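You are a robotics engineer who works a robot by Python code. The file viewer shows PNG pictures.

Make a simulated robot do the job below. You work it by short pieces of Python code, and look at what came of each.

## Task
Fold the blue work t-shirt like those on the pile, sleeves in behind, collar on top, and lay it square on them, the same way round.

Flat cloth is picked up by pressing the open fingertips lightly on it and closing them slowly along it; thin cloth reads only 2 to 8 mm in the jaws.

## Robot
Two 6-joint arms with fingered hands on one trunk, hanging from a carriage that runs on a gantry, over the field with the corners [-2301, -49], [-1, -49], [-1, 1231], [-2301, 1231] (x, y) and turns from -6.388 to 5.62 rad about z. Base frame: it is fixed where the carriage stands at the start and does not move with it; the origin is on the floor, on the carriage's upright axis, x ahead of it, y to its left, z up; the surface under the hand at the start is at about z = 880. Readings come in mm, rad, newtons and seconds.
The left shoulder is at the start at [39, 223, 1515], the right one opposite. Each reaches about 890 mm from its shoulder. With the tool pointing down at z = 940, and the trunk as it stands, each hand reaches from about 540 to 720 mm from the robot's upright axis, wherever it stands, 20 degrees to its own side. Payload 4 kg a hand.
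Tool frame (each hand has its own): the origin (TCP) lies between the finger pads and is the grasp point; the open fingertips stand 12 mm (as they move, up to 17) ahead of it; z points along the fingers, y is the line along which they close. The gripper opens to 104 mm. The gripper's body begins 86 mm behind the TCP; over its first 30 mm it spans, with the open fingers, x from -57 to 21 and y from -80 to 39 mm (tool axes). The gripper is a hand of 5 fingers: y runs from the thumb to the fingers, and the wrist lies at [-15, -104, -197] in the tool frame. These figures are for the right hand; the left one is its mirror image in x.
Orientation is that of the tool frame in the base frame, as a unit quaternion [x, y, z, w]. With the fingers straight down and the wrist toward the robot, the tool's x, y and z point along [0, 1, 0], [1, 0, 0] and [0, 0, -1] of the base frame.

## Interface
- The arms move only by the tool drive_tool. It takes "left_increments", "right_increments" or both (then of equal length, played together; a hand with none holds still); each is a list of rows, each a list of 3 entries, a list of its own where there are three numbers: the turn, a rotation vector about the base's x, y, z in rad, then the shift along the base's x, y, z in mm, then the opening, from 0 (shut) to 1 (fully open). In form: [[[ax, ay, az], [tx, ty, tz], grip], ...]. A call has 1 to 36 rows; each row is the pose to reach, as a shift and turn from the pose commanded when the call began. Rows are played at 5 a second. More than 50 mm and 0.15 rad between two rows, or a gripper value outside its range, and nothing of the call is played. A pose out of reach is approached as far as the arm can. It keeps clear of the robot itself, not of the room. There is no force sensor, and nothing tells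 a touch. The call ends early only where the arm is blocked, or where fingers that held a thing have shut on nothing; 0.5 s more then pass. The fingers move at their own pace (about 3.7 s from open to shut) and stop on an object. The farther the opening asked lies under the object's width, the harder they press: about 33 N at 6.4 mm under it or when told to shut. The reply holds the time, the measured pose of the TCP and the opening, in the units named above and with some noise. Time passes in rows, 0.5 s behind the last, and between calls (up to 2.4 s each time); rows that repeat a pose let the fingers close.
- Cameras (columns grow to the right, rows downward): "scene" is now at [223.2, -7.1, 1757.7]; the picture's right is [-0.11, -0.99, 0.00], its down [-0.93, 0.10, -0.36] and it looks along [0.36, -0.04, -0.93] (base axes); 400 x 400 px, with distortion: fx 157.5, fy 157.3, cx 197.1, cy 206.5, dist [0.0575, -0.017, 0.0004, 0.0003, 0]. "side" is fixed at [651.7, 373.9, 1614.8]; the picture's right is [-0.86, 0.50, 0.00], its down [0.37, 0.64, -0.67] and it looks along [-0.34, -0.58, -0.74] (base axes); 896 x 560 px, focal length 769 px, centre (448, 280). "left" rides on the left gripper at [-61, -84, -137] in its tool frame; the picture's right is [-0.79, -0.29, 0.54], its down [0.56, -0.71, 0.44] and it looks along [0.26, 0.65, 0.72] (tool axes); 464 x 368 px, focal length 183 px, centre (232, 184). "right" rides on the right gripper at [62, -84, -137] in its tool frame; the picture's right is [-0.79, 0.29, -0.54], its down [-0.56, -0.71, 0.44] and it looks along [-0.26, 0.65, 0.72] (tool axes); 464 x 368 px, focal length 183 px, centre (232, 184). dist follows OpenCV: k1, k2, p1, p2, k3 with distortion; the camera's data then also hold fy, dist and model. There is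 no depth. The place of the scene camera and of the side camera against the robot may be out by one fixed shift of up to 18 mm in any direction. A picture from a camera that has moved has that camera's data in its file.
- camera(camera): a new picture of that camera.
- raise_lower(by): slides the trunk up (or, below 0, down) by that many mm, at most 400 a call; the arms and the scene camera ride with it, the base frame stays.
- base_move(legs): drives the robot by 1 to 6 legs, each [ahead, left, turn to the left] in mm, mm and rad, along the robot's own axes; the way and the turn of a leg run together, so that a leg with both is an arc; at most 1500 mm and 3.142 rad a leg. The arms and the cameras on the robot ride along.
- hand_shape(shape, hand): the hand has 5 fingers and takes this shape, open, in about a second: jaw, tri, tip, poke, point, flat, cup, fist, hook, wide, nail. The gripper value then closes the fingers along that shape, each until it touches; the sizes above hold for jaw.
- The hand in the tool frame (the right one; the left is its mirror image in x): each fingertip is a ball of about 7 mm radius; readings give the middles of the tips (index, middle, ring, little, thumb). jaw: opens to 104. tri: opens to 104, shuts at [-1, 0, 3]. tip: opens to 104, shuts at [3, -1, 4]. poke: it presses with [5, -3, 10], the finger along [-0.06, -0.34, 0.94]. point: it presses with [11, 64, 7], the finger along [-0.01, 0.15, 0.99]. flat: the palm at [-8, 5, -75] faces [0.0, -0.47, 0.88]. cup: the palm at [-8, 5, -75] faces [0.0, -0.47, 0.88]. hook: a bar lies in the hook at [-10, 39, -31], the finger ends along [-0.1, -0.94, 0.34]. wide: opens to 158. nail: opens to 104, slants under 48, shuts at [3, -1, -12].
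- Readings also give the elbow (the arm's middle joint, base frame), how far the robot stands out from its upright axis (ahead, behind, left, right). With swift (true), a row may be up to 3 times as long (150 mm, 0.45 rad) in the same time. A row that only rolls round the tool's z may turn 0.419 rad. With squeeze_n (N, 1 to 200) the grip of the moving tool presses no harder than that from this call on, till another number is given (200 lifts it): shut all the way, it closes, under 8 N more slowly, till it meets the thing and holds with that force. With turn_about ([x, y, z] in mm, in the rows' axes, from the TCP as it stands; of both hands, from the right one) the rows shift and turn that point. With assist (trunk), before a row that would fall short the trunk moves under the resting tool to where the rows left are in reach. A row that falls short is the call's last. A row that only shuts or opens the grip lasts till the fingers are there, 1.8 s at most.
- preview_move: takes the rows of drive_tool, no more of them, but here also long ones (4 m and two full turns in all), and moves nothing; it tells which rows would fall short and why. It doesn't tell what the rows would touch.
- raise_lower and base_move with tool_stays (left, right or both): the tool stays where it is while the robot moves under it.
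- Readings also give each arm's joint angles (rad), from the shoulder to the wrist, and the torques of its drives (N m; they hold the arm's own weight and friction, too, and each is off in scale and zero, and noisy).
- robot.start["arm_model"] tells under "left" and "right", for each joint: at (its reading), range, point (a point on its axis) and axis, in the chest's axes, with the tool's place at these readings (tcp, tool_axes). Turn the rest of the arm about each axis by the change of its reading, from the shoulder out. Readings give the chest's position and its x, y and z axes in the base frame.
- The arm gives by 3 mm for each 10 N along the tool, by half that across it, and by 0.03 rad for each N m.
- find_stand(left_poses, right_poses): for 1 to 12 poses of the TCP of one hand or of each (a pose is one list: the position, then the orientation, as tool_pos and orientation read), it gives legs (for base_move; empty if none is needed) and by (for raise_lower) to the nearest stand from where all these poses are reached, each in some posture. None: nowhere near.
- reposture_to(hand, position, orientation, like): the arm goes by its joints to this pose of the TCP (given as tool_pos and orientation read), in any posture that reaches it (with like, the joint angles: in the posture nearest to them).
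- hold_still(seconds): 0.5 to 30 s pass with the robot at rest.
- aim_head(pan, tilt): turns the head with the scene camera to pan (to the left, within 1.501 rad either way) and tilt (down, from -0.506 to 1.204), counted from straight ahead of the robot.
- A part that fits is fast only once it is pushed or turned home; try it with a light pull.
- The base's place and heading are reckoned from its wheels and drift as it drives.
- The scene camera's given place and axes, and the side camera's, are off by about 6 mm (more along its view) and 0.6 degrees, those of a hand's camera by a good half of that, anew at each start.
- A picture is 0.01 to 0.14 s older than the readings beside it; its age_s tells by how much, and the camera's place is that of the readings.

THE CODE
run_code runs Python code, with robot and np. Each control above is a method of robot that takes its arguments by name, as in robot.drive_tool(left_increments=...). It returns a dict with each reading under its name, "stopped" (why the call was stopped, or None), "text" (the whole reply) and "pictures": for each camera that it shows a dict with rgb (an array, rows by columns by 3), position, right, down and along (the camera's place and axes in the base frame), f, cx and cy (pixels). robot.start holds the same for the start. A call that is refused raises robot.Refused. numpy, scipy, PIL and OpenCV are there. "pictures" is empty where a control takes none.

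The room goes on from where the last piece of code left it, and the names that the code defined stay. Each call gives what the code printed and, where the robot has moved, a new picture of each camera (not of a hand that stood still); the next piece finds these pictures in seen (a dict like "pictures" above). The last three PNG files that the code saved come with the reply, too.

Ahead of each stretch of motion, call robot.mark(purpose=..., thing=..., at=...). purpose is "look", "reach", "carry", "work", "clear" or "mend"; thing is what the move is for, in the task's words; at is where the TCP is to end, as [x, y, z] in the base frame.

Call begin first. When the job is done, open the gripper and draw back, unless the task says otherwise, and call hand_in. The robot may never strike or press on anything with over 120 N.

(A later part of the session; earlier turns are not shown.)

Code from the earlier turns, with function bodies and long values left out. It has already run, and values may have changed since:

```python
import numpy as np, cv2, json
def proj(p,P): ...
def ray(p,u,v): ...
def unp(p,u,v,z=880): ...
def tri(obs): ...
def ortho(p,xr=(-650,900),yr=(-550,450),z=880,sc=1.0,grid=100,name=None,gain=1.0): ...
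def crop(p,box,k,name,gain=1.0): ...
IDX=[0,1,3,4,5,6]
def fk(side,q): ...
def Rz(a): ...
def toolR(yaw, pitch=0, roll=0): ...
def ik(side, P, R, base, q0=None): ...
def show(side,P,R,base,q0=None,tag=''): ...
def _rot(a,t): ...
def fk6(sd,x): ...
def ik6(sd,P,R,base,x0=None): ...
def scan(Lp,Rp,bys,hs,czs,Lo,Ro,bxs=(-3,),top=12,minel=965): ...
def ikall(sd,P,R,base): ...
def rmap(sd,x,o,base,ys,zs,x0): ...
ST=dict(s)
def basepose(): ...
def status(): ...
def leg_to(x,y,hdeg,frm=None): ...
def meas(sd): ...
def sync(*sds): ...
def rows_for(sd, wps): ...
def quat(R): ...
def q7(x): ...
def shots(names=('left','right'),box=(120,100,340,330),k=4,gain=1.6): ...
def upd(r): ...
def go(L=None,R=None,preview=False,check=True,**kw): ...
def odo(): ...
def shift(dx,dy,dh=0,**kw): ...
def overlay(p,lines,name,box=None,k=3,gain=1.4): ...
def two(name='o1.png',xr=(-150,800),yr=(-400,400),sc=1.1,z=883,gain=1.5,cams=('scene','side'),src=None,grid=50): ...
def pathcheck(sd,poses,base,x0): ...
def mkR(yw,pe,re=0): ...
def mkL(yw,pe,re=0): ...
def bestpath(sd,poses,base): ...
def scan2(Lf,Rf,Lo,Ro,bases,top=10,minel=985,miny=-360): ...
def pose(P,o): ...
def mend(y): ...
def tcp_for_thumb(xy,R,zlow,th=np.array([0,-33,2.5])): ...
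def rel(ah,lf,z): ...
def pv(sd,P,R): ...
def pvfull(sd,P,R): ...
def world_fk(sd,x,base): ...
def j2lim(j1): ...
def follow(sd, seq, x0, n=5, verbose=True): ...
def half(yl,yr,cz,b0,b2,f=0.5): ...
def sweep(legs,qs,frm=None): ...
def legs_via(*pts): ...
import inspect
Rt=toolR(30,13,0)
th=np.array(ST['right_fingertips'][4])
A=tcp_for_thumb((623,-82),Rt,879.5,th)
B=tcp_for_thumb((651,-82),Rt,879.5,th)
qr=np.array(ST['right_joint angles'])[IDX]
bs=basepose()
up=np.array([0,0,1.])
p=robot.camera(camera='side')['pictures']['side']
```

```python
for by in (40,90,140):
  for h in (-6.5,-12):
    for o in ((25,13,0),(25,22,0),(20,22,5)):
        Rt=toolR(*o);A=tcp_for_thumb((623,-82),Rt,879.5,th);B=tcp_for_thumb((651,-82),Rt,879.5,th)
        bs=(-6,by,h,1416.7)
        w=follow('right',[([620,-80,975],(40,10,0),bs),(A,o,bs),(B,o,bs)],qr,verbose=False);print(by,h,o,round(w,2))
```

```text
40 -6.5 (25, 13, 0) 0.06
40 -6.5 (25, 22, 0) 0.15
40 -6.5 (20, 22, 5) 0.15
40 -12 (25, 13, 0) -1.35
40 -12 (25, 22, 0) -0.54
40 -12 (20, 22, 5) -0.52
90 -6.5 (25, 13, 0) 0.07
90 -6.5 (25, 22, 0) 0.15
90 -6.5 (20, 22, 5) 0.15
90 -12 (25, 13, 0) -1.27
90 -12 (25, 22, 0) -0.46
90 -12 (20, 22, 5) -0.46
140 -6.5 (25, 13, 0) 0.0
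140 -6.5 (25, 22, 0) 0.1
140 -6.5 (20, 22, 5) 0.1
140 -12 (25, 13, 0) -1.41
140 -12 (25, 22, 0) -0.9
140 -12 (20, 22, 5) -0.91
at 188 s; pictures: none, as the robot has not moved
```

```python
ql=np.array(ST['left_joint angles'])[IDX]
for bx,h in ((-560,-4),(-590,-4),(-560,-2)):
  b0=(bx,-45,h,1416.7);b1=(bx+290,-45,h,1416.7)
  for yl,yr,rl,rr in ((-16,24,-4,6),):
    print(b0)
    follow('left',[([25,22,960],(yl,2,rl),b0),([25,22,890],(yl,2,rl),b0),([0,20,1020],(yl,5,rl-5),b0),([-25,18,1140],(yl,5,rl-10),b0),([265,38,1110],(yl,0,rl-10),b1),([380,47,930],(yl,-5,rl),b1)],ql)
    follow('right',[([42,-188,960],(yr,2,rr),b0),([42,-188,890],(yr,2,rr),b0),([17,-190,1020],(yr,5,rr+5),b0),([-8,-192,1140],(yr,5,rr+10),b0),([282,-172,1110],(yr,0,rr+10),b1),([397,-163,930],(yr,-5,rr),b1)],qr)
```

```text
(-560, -45, -4, 1416.7)
  l [25, 22, 960] (-16, 2, -4) m -0.26 [ 0.3  -0.33  1.52 -0.13 -1.16 -0.18] elb [-387.   55. 1115.] miny 36 minz 1109
  l [25, 22, 890] (-16, 2, -4) m -0.25 [ 0.29 -0.28  1.32 -0.1  -0.95 -0.17] elb [-389.   70. 1108.] miny 48 minz 1039
  l [0, 20, 1020] (-16, 5, -9) m -0.34 [ 0.25 -0.36  1.77 -0.07 -1.33 -0.19] elb [-403.   45. 1113.] miny 34 minz 1113
  l [-25, 18, 1140] (-16, 5, -14) m -0.44 [ 0.38 -0.4   2.03 -0.09 -1.72 -0.14] elb [-367.   30. 1134.] miny 30 minz 1134
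  l [265, 38, 1110] (-16, 0, -14) m -0.38 [ 0.38 -0.32  1.97  0.01 -1.75 -0.1 ] elb [ -74.   56. 1125.] miny 52 minz 1124
  l [380, 47, 930] (-16, -5, -4) m -0.15 [ 0.57 -0.19  1.07 -0.03 -1.1  -0.12] elb [ -11.   94. 1149.] miny 72 minz 1087
  r [42, -188, 960] (24, 2, 6) m 0.18 [ 0.46  0.04  1.21 -2.68  1.13  2.6 ] elb [-357. -296. 1122.] miny -305 minz 1102
  r [42, -188, 890] (24, 2, 6) m 0.19 [ 0.47  0.03  0.97 -2.62  0.91  2.47] elb [-355. -293. 1123.] miny -301 minz 1038
  r [17, -190, 1020] (24, 5, 11) m 0.24 [ 0.41  0.09  1.44 -2.57  1.27  2.71] elb [-373. -314. 1115.] miny -324 minz 1113
  r [-8, -192, 1140] (24, 5, 16) m 0.06 [ 0.52  0.16  1.67 -2.46  1.57  2.95] elb [-345. -339. 1137.] miny -348 minz 1136
  r [282, -172, 1110] (24, 0, 16) m 0.06 [ 0.52  0.08  1.6  -2.56  1.61  2.9 ] elb [ -52. -312. 1134.] miny -321 minz 1133
  r [397, -163, 930] (24, -5, 6) m 0.11 [ 0.84 -0.03  0.49 -2.75  0.9   2.53] elb [  31. -278. 1210.] miny -280 minz 1086
(-590, -45, -4, 1416.7)
  l [25, 22, 960] (-16, 2, -4) m -0.15 [ 0.39 -0.29  1.39 -0.11 -1.13 -0.15] elb [-388.   65. 1124.] miny 44 minz 1109
  l [25, 22, 890] (-16, 2, -4) m -0.14 [ 0.38 -0.26  1.18 -0.08 -0.91 -0.14] elb [-388.   77. 1119.] miny 53 minz 1039
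  l [0, 20, 1020] (-16, 5, -9) m -0.25 [ 0.33 -0.32  1.66 -0.05 -1.3  -0.16] elb [-407.   57. 1118.] miny 43 minz 1118
  l [-25, 18, 1140] (-16, 5, -14) m -0.28 [ 0.45 -0.37  1.93 -0.04 -1.68 -0.09] elb [-377.   39. 1141.] miny 34 minz 1140
  l [265, 38, 1110] (-16, 0, -14) m -0.23 [ 0.45 -0.28  1.87  0.05 -1.7  -0.06] elb [ -82.   69. 1131.] miny 62 minz 1131
  l [380, 47, 930] (-16, -5, -4) m -0.02 [ 0.69 -0.17  0.86 -0.   -1.01 -0.11] elb [  -9.   98. 1175.] miny 76 minz 1087
  r [42, -188, 960] (24, 2, 6) m 0.19 [ 0.56  0.03  1.05 -2.68  1.07  2.57] elb [-358. -295. 1142.] miny -304 minz 1108
  r [42, -188, 890] (24, 2, 6) m 0.20 [ 0.59  0.02  0.76 -2.59  0.84  2.42] elb [-351. -293. 1147.] miny -300 minz 1038
  r [17, -190, 1020] (24, 5, 11) m 0.26 [ 0.5   0.08  1.31 -2.57  1.23  2.68] elb [-377. -311. 1130.] miny -322 minz 1123
  r [-8, -192, 1140] (24, 5, 16) m 0.10 [ 0.59  0.14  1.55 -2.48  1.54  2.9 ] elb [-355. -333. 1150.] miny -343 minz 1149
  r [282, -172, 1110] (24, 0, 16) m 0.11 [ 0.59  0.07  1.47 -2.58  1.56  2.87] elb [ -61. -309. 1149.] miny -318 minz 1149
  r [397, -163, 930] (24, -5, 6) m -0.47 [ 1.22 -0.04  0.03 -2.6   0.51  2.32] elb [  23. -279. 1243.] miny -281 minz 1091
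(-560, -45, -2, 1416.7)
  l [25, 22, 960] (-16, 2, -4) m -0.33 [ 0.32 -0.36  1.48 -0.15 -1.15 -0.21] elb [-387.   50. 1121.] miny 32 minz 1109
  l [25, 22, 890] (-16, 2, -4) m -0.31 [ 0.31 -0.31  1.28 -0.11 -0.94 -0.19] elb [-388.   66. 1114.] miny 44 minz 1039
  l [0, 20, 1020] (-16, 5, -9) m -0.41 [ 0.27 -0.4   1.74 -0.09 -1.32 -0.22] elb [-404.   38. 1119.] miny 29 minz 1119
  l [-25, 18, 1140] (-16, 5, -14) m -0.68 [ 0.4  -0.4   2.   -0.11 -1.71 -0.18] elb [-367.   37. 1136.] miny 36 minz 1136
  l [265, 38, 1110] (-16, 0, -14) m -0.56 [ 0.39 -0.37  1.94 -0.02 -1.74 -0.13] elb [ -76.   47. 1132.] miny 46 minz 1131
  l [380, 47, 930] (-16, -5, -4) m -0.23 [ 0.6  -0.23  1.01 -0.05 -1.08 -0.14] elb [ -11.   91. 1157.] miny 70 minz 1087
  r [42, -188, 960] (24, 2, 6) m 0.20 [ 0.44  0.08  1.25 -2.66  1.13  2.63] elb [-355. -302. 1119.] miny -310 minz 1101
  r [42, -188, 890] (24, 2, 6) m 0.21 [ 0.44  0.06  1.01 -2.6   0.92  2.5 ] elb [-355. -298. 1119.] miny -305 minz 1038
  r [17, -190, 1020] (24, 5, 11) m 0.26 [ 0.39  0.14  1.47 -2.54  1.27  2.75] elb [-372. -323. 1113.] miny -331 minz 1113
  r [-8, -192, 1140] (24, 5, 16) m 0.02 [ 0.5   0.22  1.7  -2.43  1.56  2.98] elb [-343. -350. 1136.] miny -357 minz 1136
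  r [282, -172, 1110] (24, 0, 16) m 0.03 [ 0.5   0.13  1.63 -2.53  1.6   2.94] elb [ -49. -322. 1132.] miny -328 minz 1132
  r [397, -163, 930] (24, -5, 6) m 0.12 [ 0.79  0.    0.59 -2.75  0.94  2.56] elb [  28. -279. 1197.] miny -281 minz 1086
at 188 s; pictures: none, as the robot has not moved
```

```python
for bx,h,fw in ((-570,-8,330),(-570,-9.5,330)):
  b0=(bx,-45,h,1416.7);b1=(bx+fw,-45,h+4,1416.7)
  for yl,yr,rl,rr in ((-20,22,-4,6),):
    print(b0)
    follow('left',[([25,22,960],(yl,2,rl),b0),([25,22,890],(yl,2,rl),b0),([0,20,1020],(yl,5,rl-5),b0),([-25,18,1125],(yl,5,rl-8),b0),([265,38,1090],(yl,0,rl-8),b1),([380,47,930],(yl,-5,rl),b1)],ql)
    follow('right',[([42,-188,960],(yr,2,rr),b0),([42,-188,890],(yr,2,rr),b0),([17,-190,1020],(yr+3,5,rr+2),b0),([-8,-192,1125],(yr+5,5,rr+4),b0),([282,-172,1090],(yr+5,0,rr+4),b1),([397,-163,930],(yr+3,-5,rr),b1)],qr)
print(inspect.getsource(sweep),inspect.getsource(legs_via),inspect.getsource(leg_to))
```

```text
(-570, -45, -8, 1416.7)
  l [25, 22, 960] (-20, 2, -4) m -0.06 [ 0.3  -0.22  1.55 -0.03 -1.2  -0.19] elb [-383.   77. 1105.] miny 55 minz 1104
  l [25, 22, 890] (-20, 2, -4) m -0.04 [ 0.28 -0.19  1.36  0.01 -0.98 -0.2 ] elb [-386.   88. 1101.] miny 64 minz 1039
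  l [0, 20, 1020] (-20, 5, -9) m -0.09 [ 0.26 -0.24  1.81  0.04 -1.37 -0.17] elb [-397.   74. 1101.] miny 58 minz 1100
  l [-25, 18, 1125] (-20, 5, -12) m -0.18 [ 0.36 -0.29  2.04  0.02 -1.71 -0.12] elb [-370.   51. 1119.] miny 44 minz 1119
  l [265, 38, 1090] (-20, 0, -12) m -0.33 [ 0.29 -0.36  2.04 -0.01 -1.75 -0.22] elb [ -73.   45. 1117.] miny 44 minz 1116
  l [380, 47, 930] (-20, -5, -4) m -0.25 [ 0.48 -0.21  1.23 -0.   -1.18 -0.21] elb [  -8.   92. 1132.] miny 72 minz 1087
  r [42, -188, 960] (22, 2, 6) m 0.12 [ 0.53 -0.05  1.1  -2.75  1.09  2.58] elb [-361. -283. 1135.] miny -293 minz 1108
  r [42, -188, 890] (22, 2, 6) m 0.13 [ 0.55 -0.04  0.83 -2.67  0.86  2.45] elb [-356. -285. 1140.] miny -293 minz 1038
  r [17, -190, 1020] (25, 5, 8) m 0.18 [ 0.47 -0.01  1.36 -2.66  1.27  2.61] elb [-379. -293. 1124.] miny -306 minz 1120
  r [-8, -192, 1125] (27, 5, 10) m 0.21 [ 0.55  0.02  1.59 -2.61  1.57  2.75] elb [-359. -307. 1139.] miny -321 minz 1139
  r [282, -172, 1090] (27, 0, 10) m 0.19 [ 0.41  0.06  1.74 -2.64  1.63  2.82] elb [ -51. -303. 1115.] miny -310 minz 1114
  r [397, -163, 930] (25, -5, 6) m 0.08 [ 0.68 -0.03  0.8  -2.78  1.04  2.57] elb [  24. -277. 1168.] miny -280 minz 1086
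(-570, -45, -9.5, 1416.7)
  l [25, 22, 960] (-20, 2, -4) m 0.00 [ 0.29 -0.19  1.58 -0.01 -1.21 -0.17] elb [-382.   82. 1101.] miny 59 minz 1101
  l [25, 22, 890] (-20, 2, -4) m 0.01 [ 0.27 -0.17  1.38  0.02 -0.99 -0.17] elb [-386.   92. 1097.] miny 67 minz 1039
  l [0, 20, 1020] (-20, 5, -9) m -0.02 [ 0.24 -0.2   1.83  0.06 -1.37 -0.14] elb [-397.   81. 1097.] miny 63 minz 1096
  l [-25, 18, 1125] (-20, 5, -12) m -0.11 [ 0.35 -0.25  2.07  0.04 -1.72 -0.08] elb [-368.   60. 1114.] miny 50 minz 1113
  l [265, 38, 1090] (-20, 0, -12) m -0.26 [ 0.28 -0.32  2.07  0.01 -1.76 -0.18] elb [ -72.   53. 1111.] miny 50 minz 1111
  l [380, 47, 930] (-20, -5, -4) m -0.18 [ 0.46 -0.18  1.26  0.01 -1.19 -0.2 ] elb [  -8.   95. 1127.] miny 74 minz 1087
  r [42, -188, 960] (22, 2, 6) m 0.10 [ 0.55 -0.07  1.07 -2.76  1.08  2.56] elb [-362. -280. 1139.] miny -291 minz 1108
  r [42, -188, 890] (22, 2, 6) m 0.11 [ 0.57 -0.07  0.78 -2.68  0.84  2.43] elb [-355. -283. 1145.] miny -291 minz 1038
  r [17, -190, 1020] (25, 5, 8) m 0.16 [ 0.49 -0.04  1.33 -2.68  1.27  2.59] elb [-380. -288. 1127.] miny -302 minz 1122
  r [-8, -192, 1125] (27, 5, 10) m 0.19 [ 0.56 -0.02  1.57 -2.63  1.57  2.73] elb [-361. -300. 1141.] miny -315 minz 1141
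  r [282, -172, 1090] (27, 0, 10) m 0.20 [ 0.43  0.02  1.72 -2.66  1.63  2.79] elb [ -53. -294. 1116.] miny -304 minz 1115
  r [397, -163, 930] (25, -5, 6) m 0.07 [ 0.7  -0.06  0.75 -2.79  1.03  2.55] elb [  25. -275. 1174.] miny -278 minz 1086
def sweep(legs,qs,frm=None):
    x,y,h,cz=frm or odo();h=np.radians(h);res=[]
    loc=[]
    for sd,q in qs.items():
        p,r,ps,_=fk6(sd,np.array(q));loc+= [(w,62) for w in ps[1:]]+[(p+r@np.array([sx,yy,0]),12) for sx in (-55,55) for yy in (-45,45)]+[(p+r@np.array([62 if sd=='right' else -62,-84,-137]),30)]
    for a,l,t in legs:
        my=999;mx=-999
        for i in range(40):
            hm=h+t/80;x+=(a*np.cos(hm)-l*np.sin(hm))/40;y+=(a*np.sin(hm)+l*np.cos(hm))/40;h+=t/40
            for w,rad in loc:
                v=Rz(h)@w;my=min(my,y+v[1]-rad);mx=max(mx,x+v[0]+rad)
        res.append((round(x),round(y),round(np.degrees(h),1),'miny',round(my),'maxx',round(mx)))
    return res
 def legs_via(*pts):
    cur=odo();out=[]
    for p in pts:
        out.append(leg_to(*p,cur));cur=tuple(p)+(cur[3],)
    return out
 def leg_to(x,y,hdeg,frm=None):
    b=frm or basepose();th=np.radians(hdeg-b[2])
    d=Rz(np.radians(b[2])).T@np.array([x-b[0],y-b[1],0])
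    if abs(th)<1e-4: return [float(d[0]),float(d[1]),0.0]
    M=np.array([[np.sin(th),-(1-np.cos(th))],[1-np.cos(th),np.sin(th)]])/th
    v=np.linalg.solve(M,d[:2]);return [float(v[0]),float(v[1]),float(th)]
at 188 s; pictures: none, as the robot has not moved
```

```python
for bx,h,fw in ((-555,-11,320),):
  b0=(bx,-45,h,1416.7);b1=(bx+fw,-45,h,1416.7)
  for yl,yr,rl,rr in ((-21,24,-5,5),):
    print(b0)
    follow('left',[([25,22,960],(yl,2,rl),b0),([25,22,890],(yl,2,rl),b0),([0,20,1020],(yl-3,5,rl-6),b0),([-25,18,1125],(yl-5,5,rl-11),b0),([295,18,1125],(yl-5,5,rl-11),b1),([345,40,1030],(yl,0,rl-4),b1),([380,47,930],(yl,-5,rl),b1),([440,50,925],(yl,5,rl),b1)],ql)
    follow('right',[([42,-188,960],(yr,2,rr),b0),([42,-188,890],(yr,2,rr),b0),([17,-190,1020],(yr+2,5,rr+2),b0),([-8,-192,1125],(yr+3,5,rr+4),b0),([312,-192,1125],(yr+3,5,rr+4),b1),([362,-170,1030],(yr+3,0,rr+4),b1),([397,-163,930],(yr+3,-5,rr),b1),([457,-160,925],(yr+3,8,rr),b1)],qr)
legs=legs_via((-555,-45,-11));print(legs,sweep(legs,{'left':ql,'right':qr}))
```

```text
(-555, -45, -11, 1416.7)
  l [25, 22, 960] (-21, 2, -5) m 0.06 [ 0.23 -0.17  1.66  0.03 -1.24 -0.16] elb [-379.   90. 1093.] miny 66 minz 1093
  l [25, 22, 890] (-21, 2, -5) m 0.07 [ 0.21 -0.14  1.47  0.06 -1.02 -0.17] elb [-384.   99. 1090.] miny 74 minz 1038
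  l [0, 20, 1020] (-24, 5, -11) m 0.11 [ 0.2  -0.13  1.91  0.18 -1.42 -0.14] elb [-387.  102. 1088.] miny 83 minz 1088
  l [-25, 18, 1125] (-26, 5, -16) m 0.12 [ 0.31 -0.11  2.14  0.28 -1.77 -0.  ] elb [-350.  103. 1100.] miny 89 minz 1100
  l [295, 18, 1125] (-26, 5, -16) m 0.16 [ 0.31 -0.11  2.14  0.28 -1.77 -0.  ] elb [ -30.  103. 1100.] miny 89 minz 1100
  l [345, 40, 1030] (-21, 0, -9) m 0.17 [ 0.31 -0.09  1.81  0.15 -1.5  -0.09] elb [ -29.  111. 1099.] miny 91 minz 1099
  l [380, 47, 930] (-21, -5, -5) m 0.22 [ 0.38 -0.07  1.4   0.1  -1.24 -0.15] elb [  -6.  113. 1109.] miny 90 minz 1087
  l [440, 50, 925] (-21, 5, -5) m 0.32 [ 0.45 -0.02  1.22  0.2  -0.97 -0.19] elb [  20.  125. 1121.] miny 104 minz 1069
  r [42, -188, 960] (24, 2, 5) m 0.09 [ 0.51 -0.1   1.12 -2.77  1.11  2.51] elb [-360. -275. 1134.] miny -287 minz 1108
  r [42, -188, 890] (24, 2, 5) m 0.10 [ 0.53 -0.09  0.85 -2.7   0.88  2.39] elb [-355. -279. 1137.] miny -288 minz 1038
  r [17, -190, 1020] (26, 5, 7) m 0.15 [ 0.46 -0.07  1.38 -2.7   1.29  2.56] elb [-379. -280. 1122.] miny -296 minz 1119
  r [-8, -192, 1125] (27, 5, 9) m 0.16 [ 0.53 -0.05  1.63 -2.67  1.6   2.71] elb [-358. -291. 1136.] miny -308 minz 1135
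  r [312, -192, 1125] (27, 5, 9) m 0.19 [ 0.53 -0.05  1.63 -2.67  1.6   2.71] elb [ -38. -291. 1136.] miny -308 minz 1135
  r [362, -170, 1030] (27, 0, 9) m 0.10 [ 0.6  -0.12  1.2  -2.76  1.35  2.58] elb [ -16. -272. 1152.] miny -284 minz 1145
  r [397, -163, 930] (27, -5, 5) m 0.04 [ 0.79 -0.15  0.58 -2.83  0.96  2.46] elb [  29. -272. 1198.] miny -274 minz 1087
  r [457, -160, 925] (27, 8, 5) m -1.38 [ 1.07 -0.16  0.03 -2.12  0.41  1.78] elb [  79. -277. 1279.] miny -277 minz 1133
[[-471.05182839096796, -343.0617683661355, -0.07798621771937625]] [(-555, -45, np.float64(-11.0), 'miny', -418, 'maxx', 658)]
at 188 s; pictures: none, as the robot has not moved
```

```python
b=basepose();h=b[2]
robot.mark(purpose='reach',thing='hem corners of the blue t-shirt',at=[25,22,890])
r=go(L=[(5,rel(548,176,985),toolR(h-10,2,-5),0.55)],R=[(5,rel(605,-28,985),toolR(h+35,2,5),0.55)])
ql=np.array(ST['left_joint angles'])[IDX];qr=np.array(ST['right_joint angles'])[IDX]
legs=legs_via((-555,-44,-11));sw=sweep(legs,{'left':ql,'right':qr});print(sw)
if r and sw[0][4]>-400:
    r=upd(robot.base_move(legs=legs));sync();status()
    s2=two('o1.png',xr=(-100,720),yr=(-300,200),sc=1.4,z=885,cams=('scene','side'))
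    s3=two('o2.png',xr=(-80,200),yr=(-260,110),sc=2.2,z=885,cams=('left','right'),gain=1.7)
    crop(s2['side'],(200,160,820,560),2,'side.png',gain=1.6)
```

```text
left cmd [525.9 332.7 985. ] meas-cmd [0.5 0.4 0.2] rot err [ 0.003 -0.007  0.   ] open 57.6
right cmd [559.3 123.6 985. ] meas-cmd [-0.6 -0.7  0.3] rot err [-0.001 -0.001 -0.001] open 55.4
[(-555, -44, np.float64(-11.0), 'miny', -347, 'maxx', 624)]
left [6.5, 21.2, 985.0] open 57.6 q [ 0.225 -0.182  1.754  0.012 -1.321 -0.164] elbow [-390.0, 88.0, 1094.0] tq [12.72 -3.91  9.01 -0.61  0.75  0.03]
right [19.7, -190.9, 985.1] open 55.4 q [ 0.49  -0.103  1.246 -2.791  1.206  2.548] elbow [-380.0, -270.0, 1129.0] tq [24.1  -4.12  6.05  1.66 -0.56 -0.04]
base [-563.4, -42.9, -0.205] chest [-565.6, -40.1, 1416.7] t 192.2
at 192 s; pictures: scene, right, left, side, o1.png, o2.png, side.png
```

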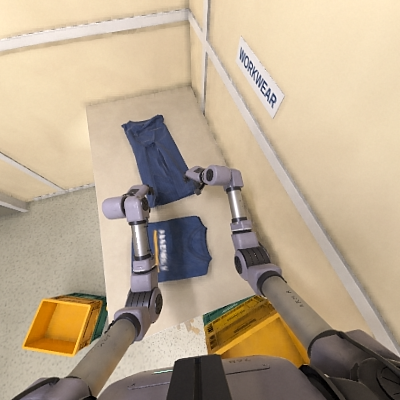

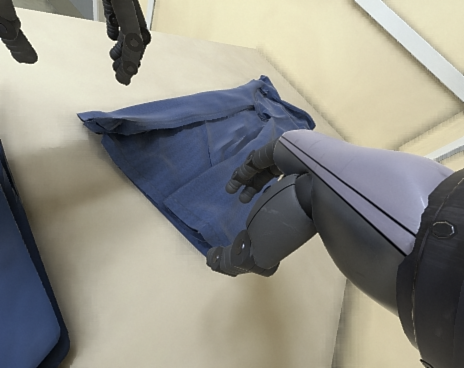

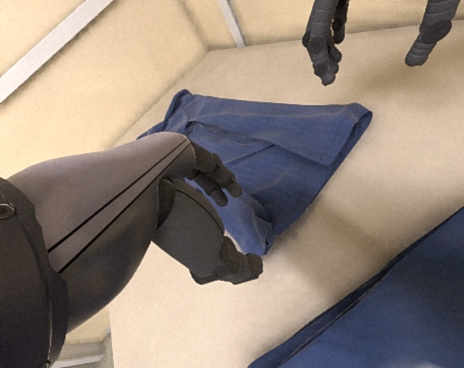

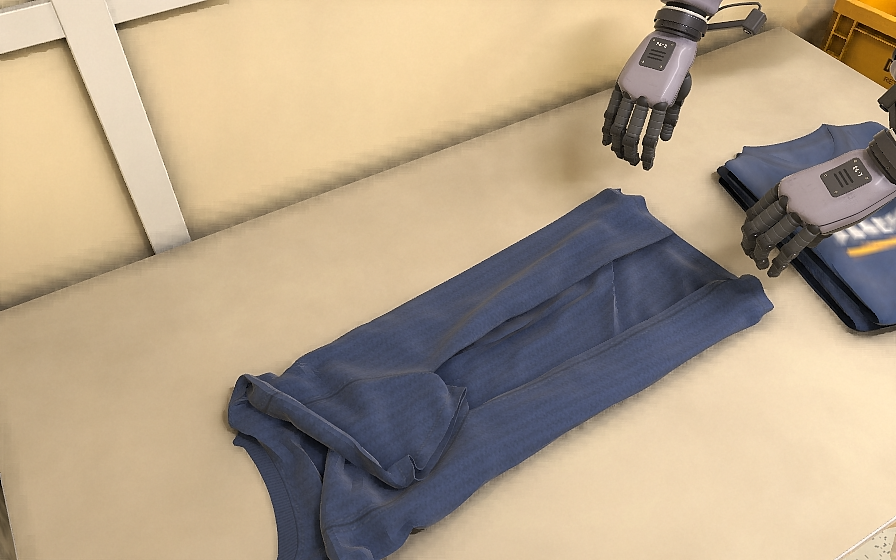

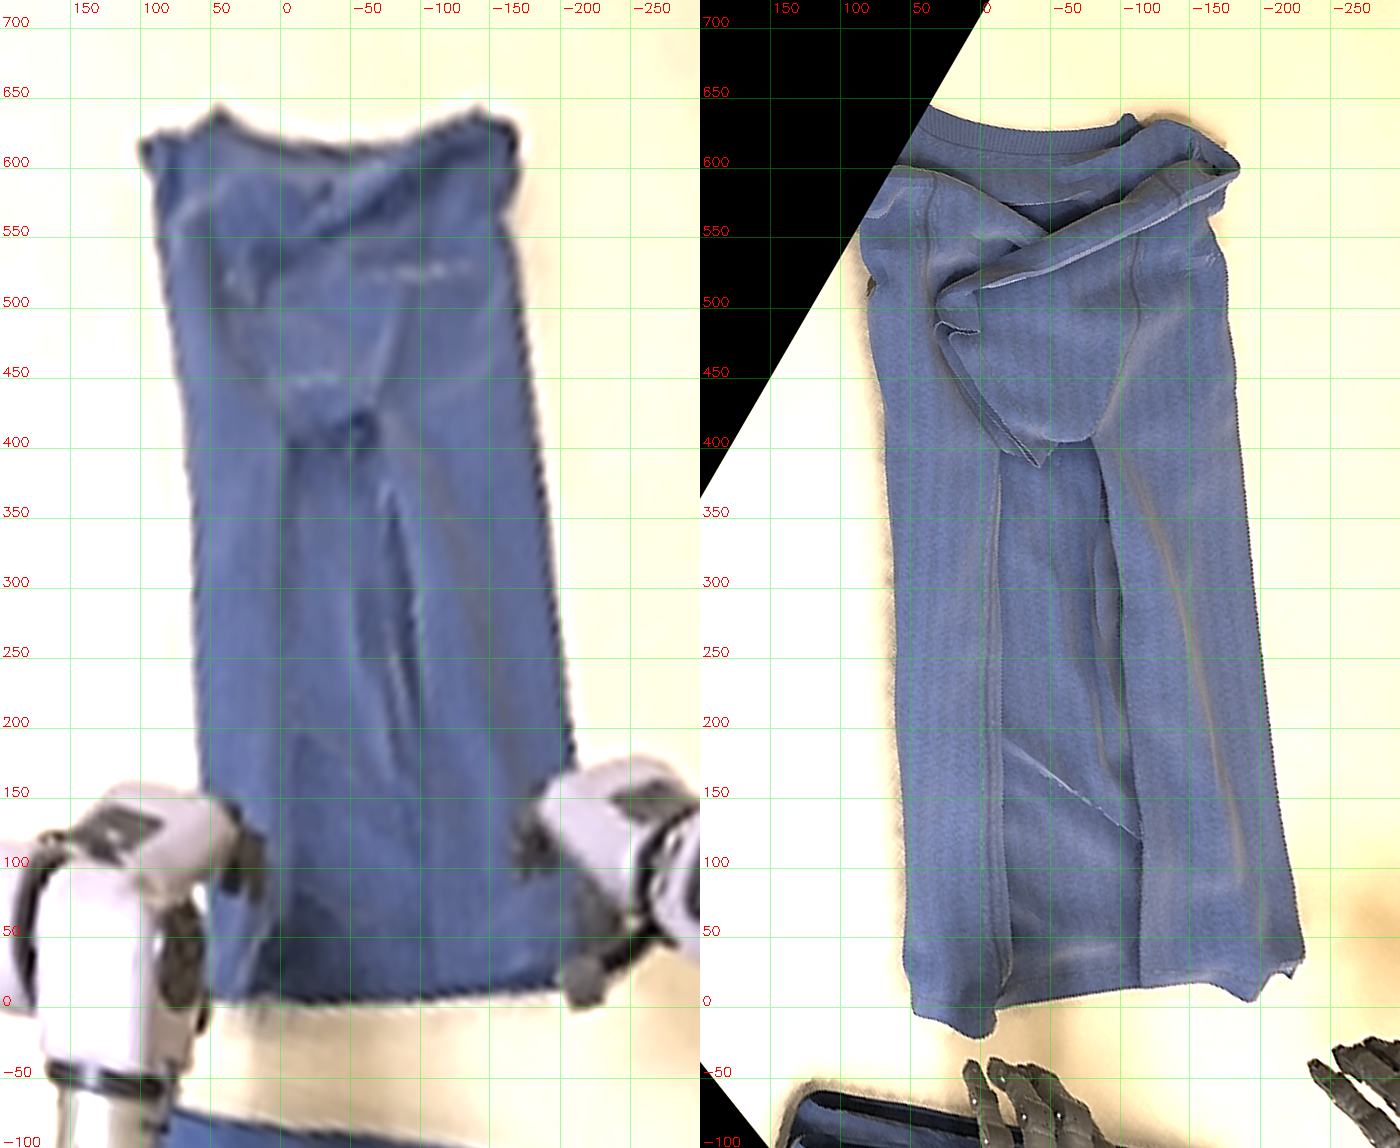

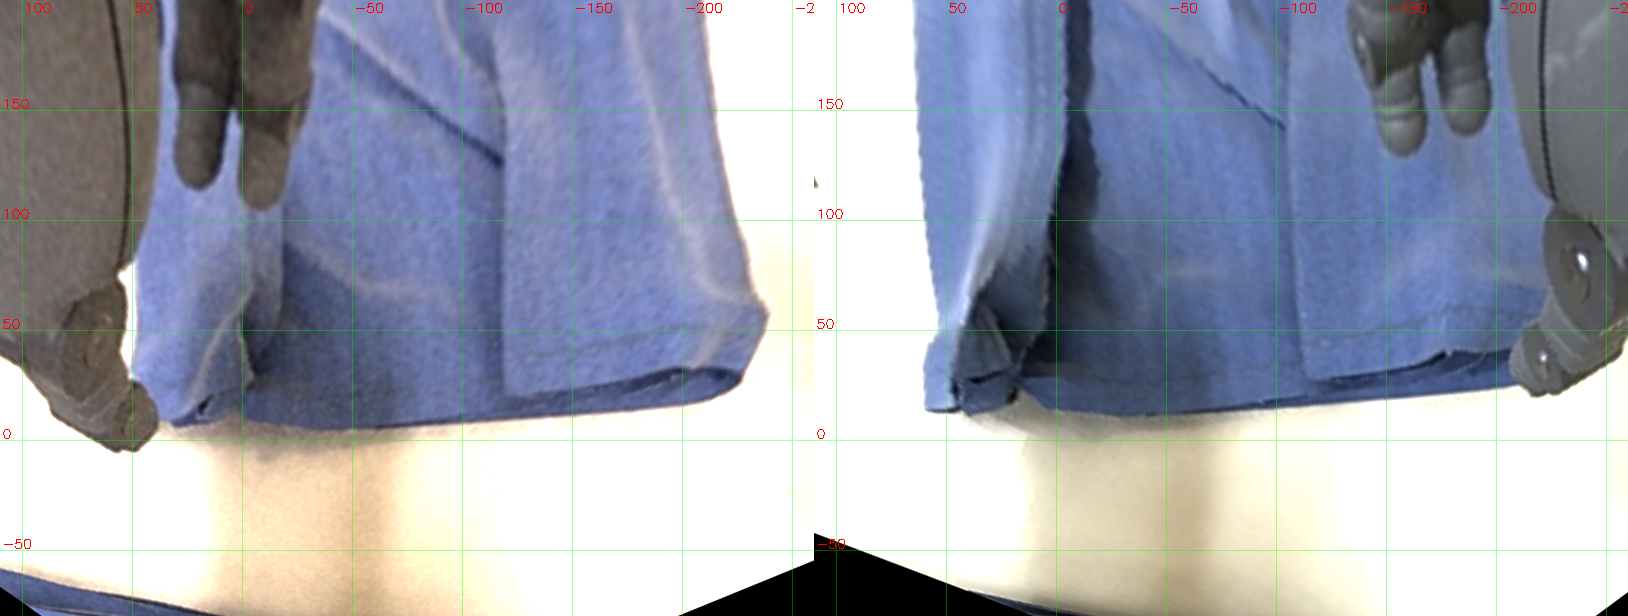

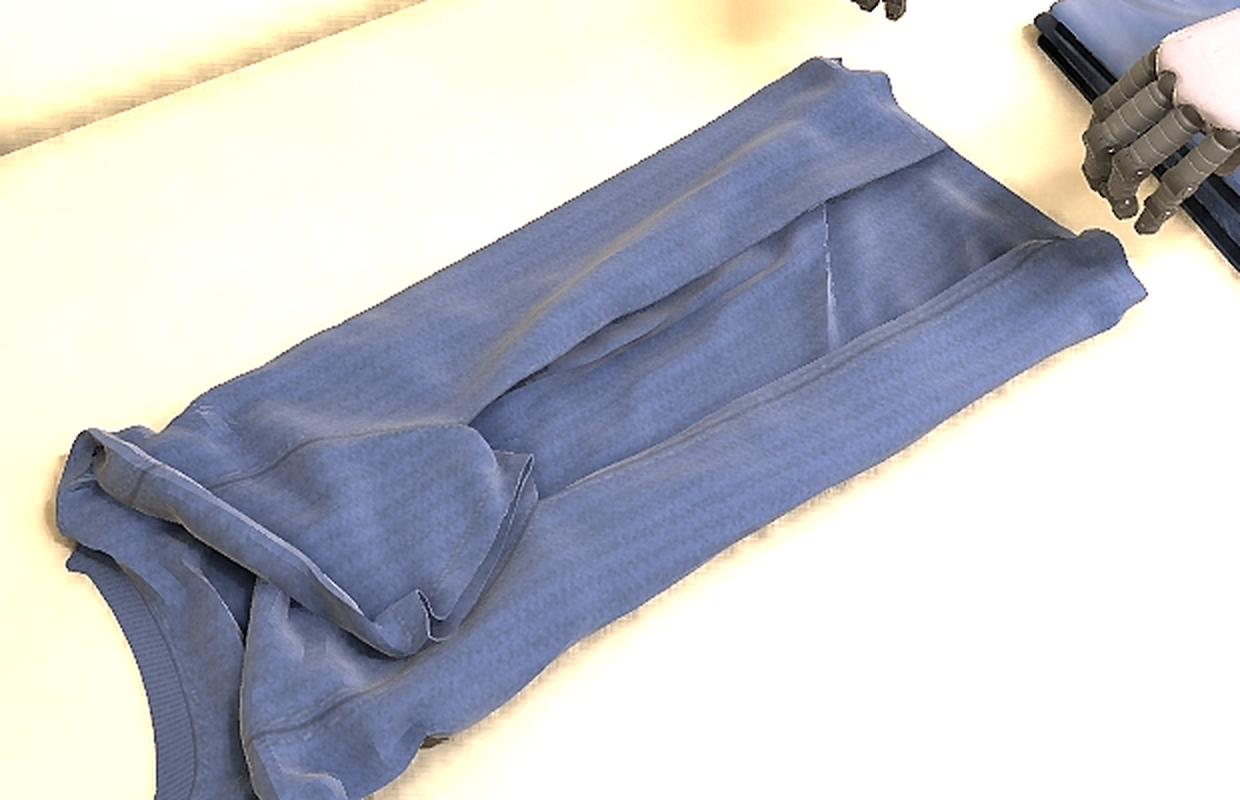

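```python
robot.mark(purpose='reach',thing='hem corners of the blue t-shirt',at=[28,19,890])
PL=np.array([28,19,890.]);PR=np.array([40,-191,890.])
r=go(L=[(4,PL+[-3,0,32],toolR(-21,1.5,-4),0.52),(7,PL,toolR(-21,1.5,-4),0.52),(18,PL,toolR(-21,5,-4),0),(22,PL,toolR(-21,5,-4),0),(27,PL+[0,0,50],toolR(-22,5,-8),0)],
     R=[(4,PR+[-3,0,32],toolR(24,1.5,4),0.52),(7,PR,toolR(24,1.5,4),0.52),(18,PR,toolR(24,5,4),0),(22,PR,toolR(24,5,4),0),(27,PR+[0,0,50],toolR(25,5,6),0)])
status()
shots(box=(60,100,400,340),k=3,gain=1.8)
p=robot.camera(camera='side')['pictures']['side'];crop(p,(500,60,896,400),3,'side.png',gain=1.6)
```

```text
left cmd [ 28.  19. 940.] meas-cmd [0.8 0.6 0. ] rot err [ 0.002 -0.002  0.003] open 7.7
right cmd [  40. -191.  940.] meas-cmd [1.5 0.5 0.3] rot err [-0.002 -0.    -0.002] open 7.6
left [28.8, 19.6, 940.0] open 7.7 q [ 0.227 -0.12   1.597  0.127 -1.119 -0.155] elbow [-384.0, 109.0, 1091.0] tq [11.88 -3.76  9.29 -0.56  0.63 -0.03]
right [41.5, -190.5, 940.3] open 7.6 q [ 0.536 -0.084  0.984 -2.665  0.993  2.41 ] elbow [-368.0, -279.0, 1137.0] tq [23.53 -2.82  6.07  1.74 -0.41 -0.08]
base [-564.1, -36.3, -0.2] chest [-564.3, -39.6, 1416.6] t 198.7
at 199 s; pictures: scene, right, left, side, side.png
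```

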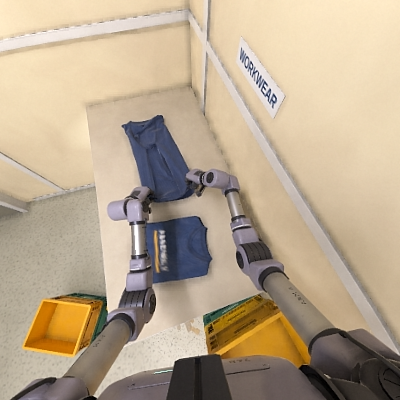

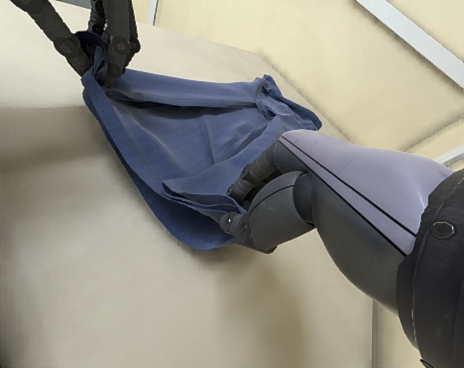

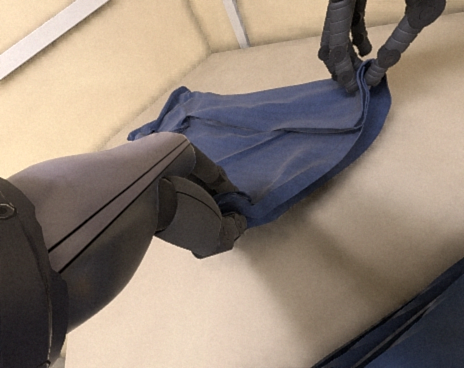

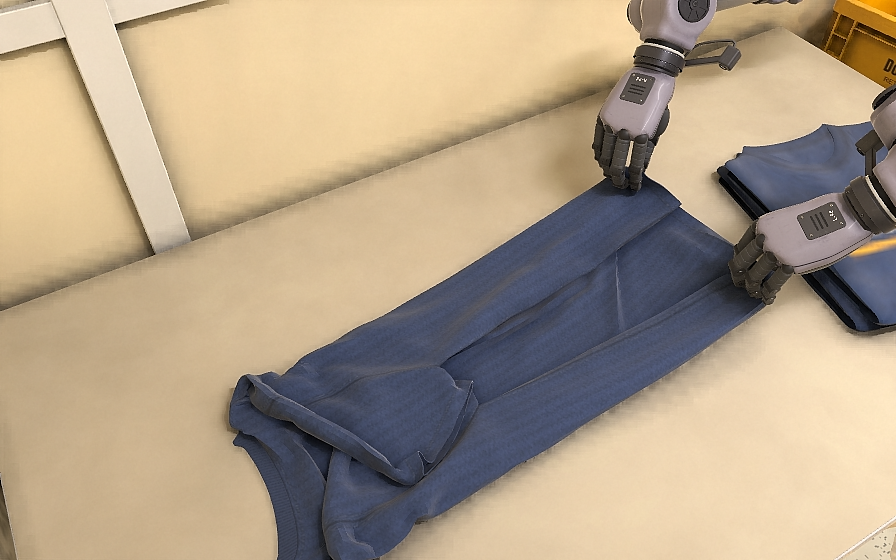

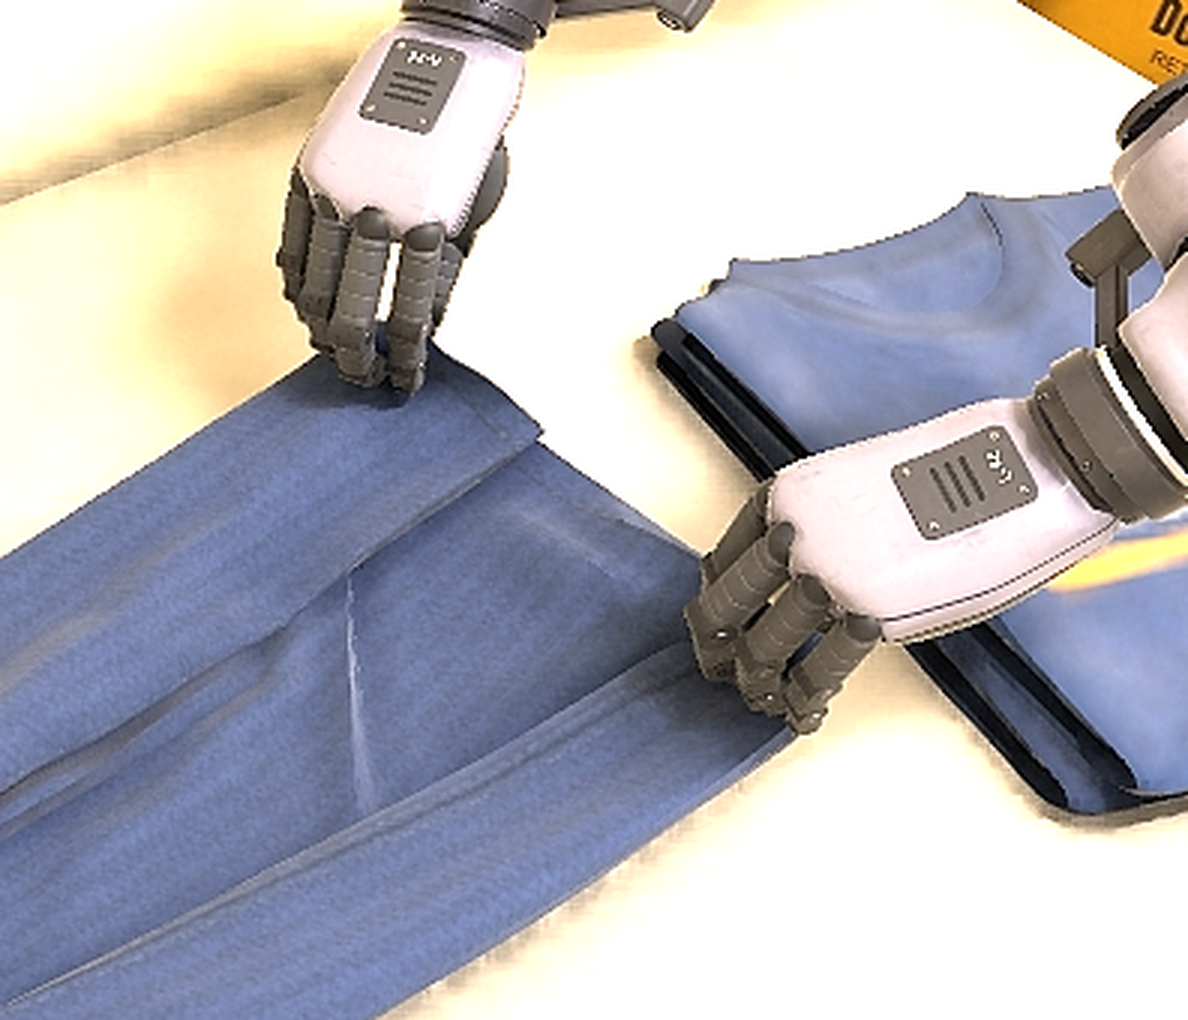

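```python
pl=robot.camera(camera='left')['pictures']['left'];pr=robot.camera(camera='right')['pictures']['right']
crop(pl,(290,30,420,170),8,'l.png',gain=2.2)
crop(pr,(50,10,270,260),5,'r.png',gain=2.2)
```

```text
at 199 s; pictures: l.png, r.png
```

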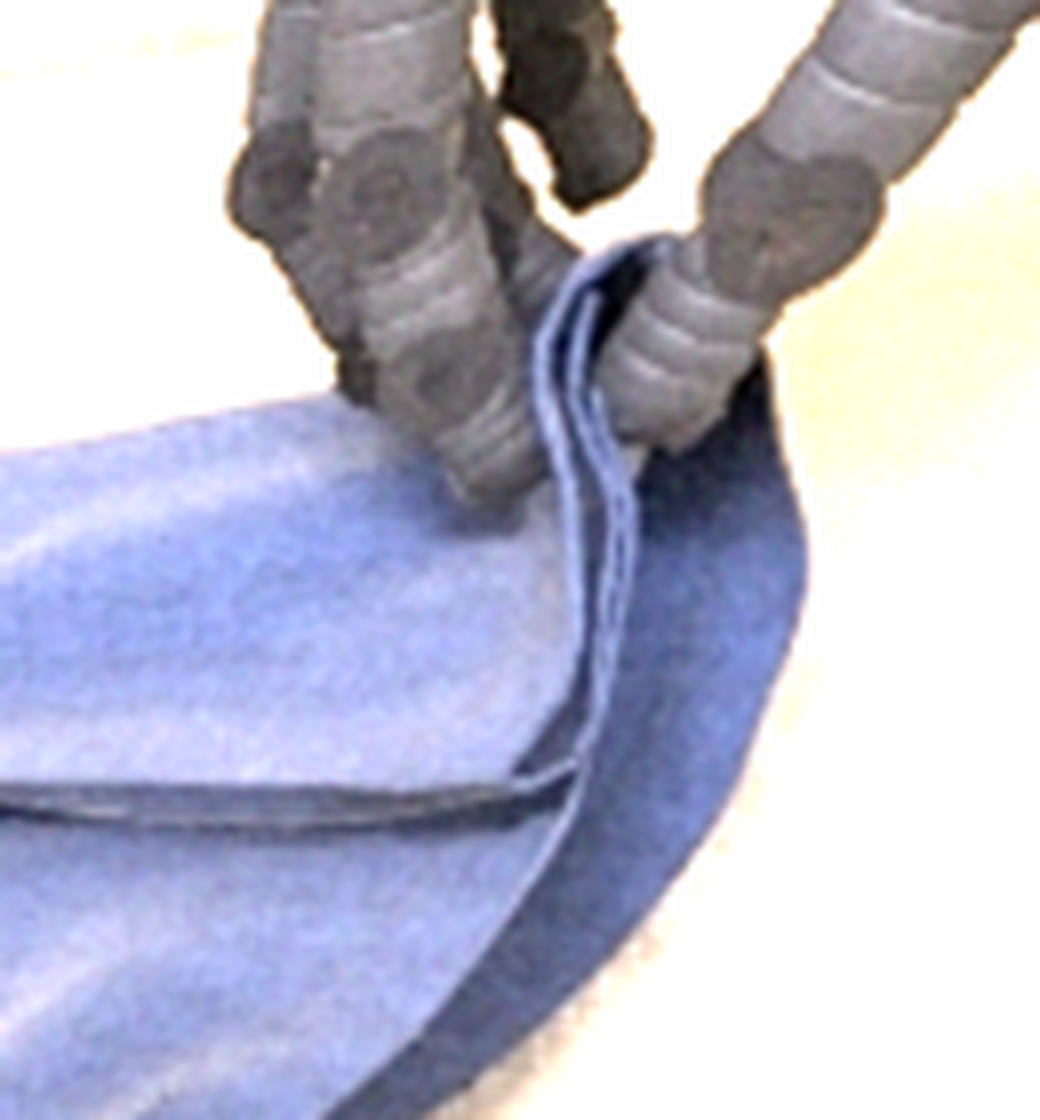

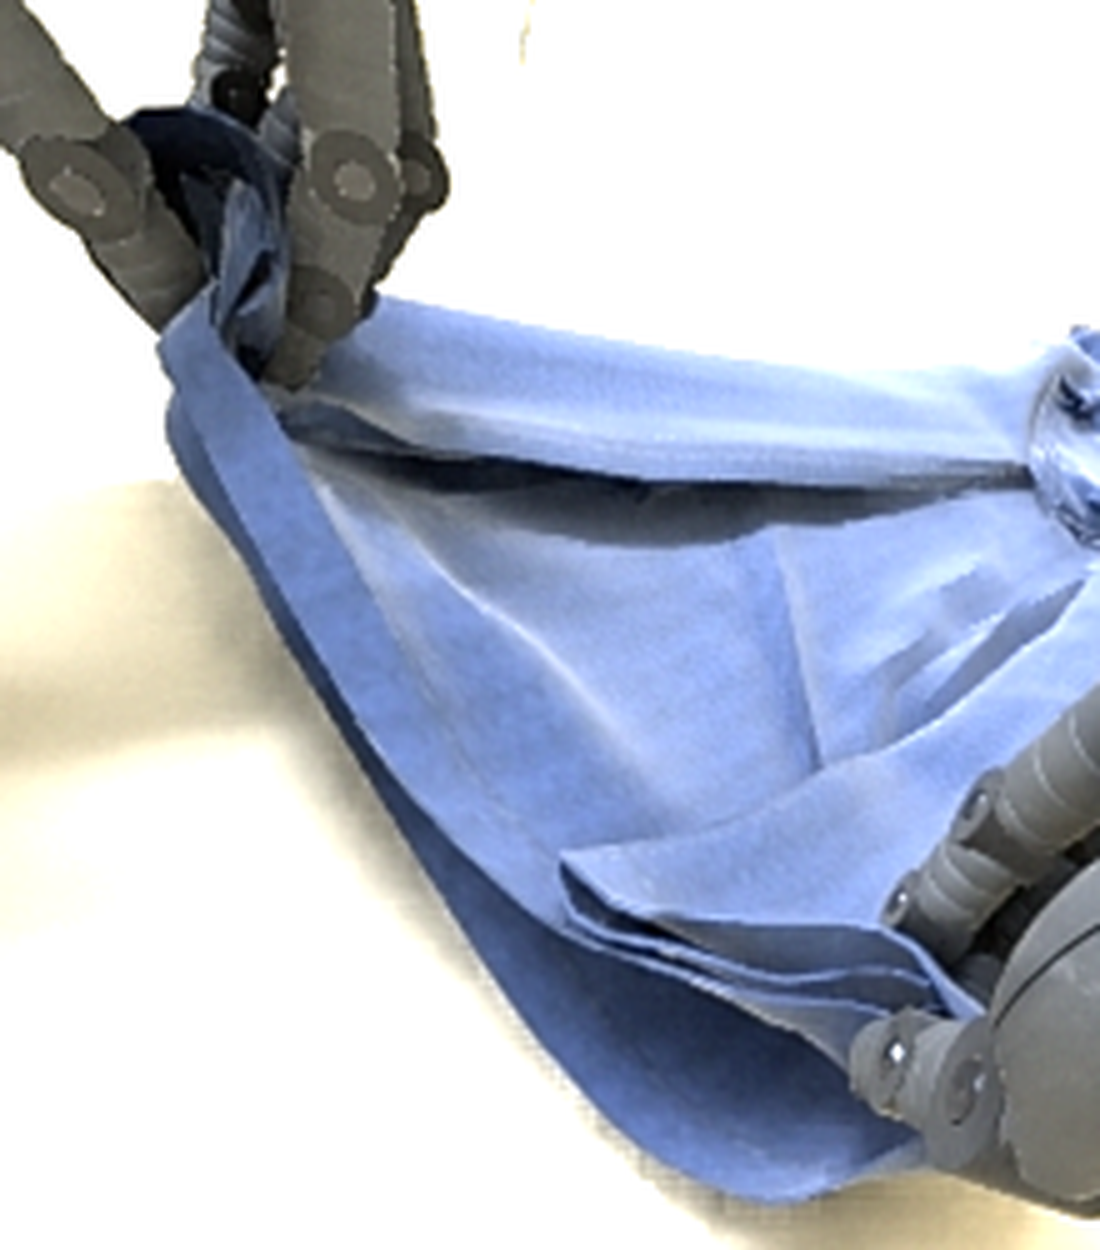

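```python
robot.mark(purpose='work',thing='blue t-shirt: fold the hem up to the shoulders',at=[385,45,930])
r=go(L=[(6,[0,21,1020],toolR(-24,5,-11),0),(14,[-25,20,1125],toolR(-26,5,-16),0)],
     R=[(6,[14,-197,1020],toolR(26,5,7),0),(14,[-11,-199,1125],toolR(27,5,9),0)])
status()
s2=two('o1.png',xr=(-100,620),yr=(-300,200),sc=1.4,z=885,cams=('scene','side'))
crop(s2['side'],(276,60,896,560),2,'side.png',gain=1.5)
```

```text
left cmd [ -25.   20. 1125.] meas-cmd [0.5 0.6 0. ] rot err [-0.004 -0.005 -0.002] open 7.7
right cmd [ -11. -199. 1125.] meas-cmd [ 1.2  1.  -0.1] rot err [-0.004  0.002 -0.001] open 5.2
left [-24.5, 20.6, 1125.0] open 7.7 q [ 0.319 -0.087  2.122  0.297 -1.742  0.014] elbow [-352.0, 113.0, 1101.0] tq [12.32 -1.89  7.62 -0.12  0.77  0.05]
right [-9.8, -198.0, 1124.9] open 5.2 q [ 0.562 -0.047  1.574 -2.658  1.588  2.688] elbow [-363.0, -293.0, 1142.0] tq [23.82 -2.68  5.24  1.56 -0.6  -0.07]
base [-564.1, -36.2, -0.2] chest [-564.5, -39.6, 1416.6] t 202.0
at 202 s; pictures: scene, right, left, side, o1.png, side.png
```

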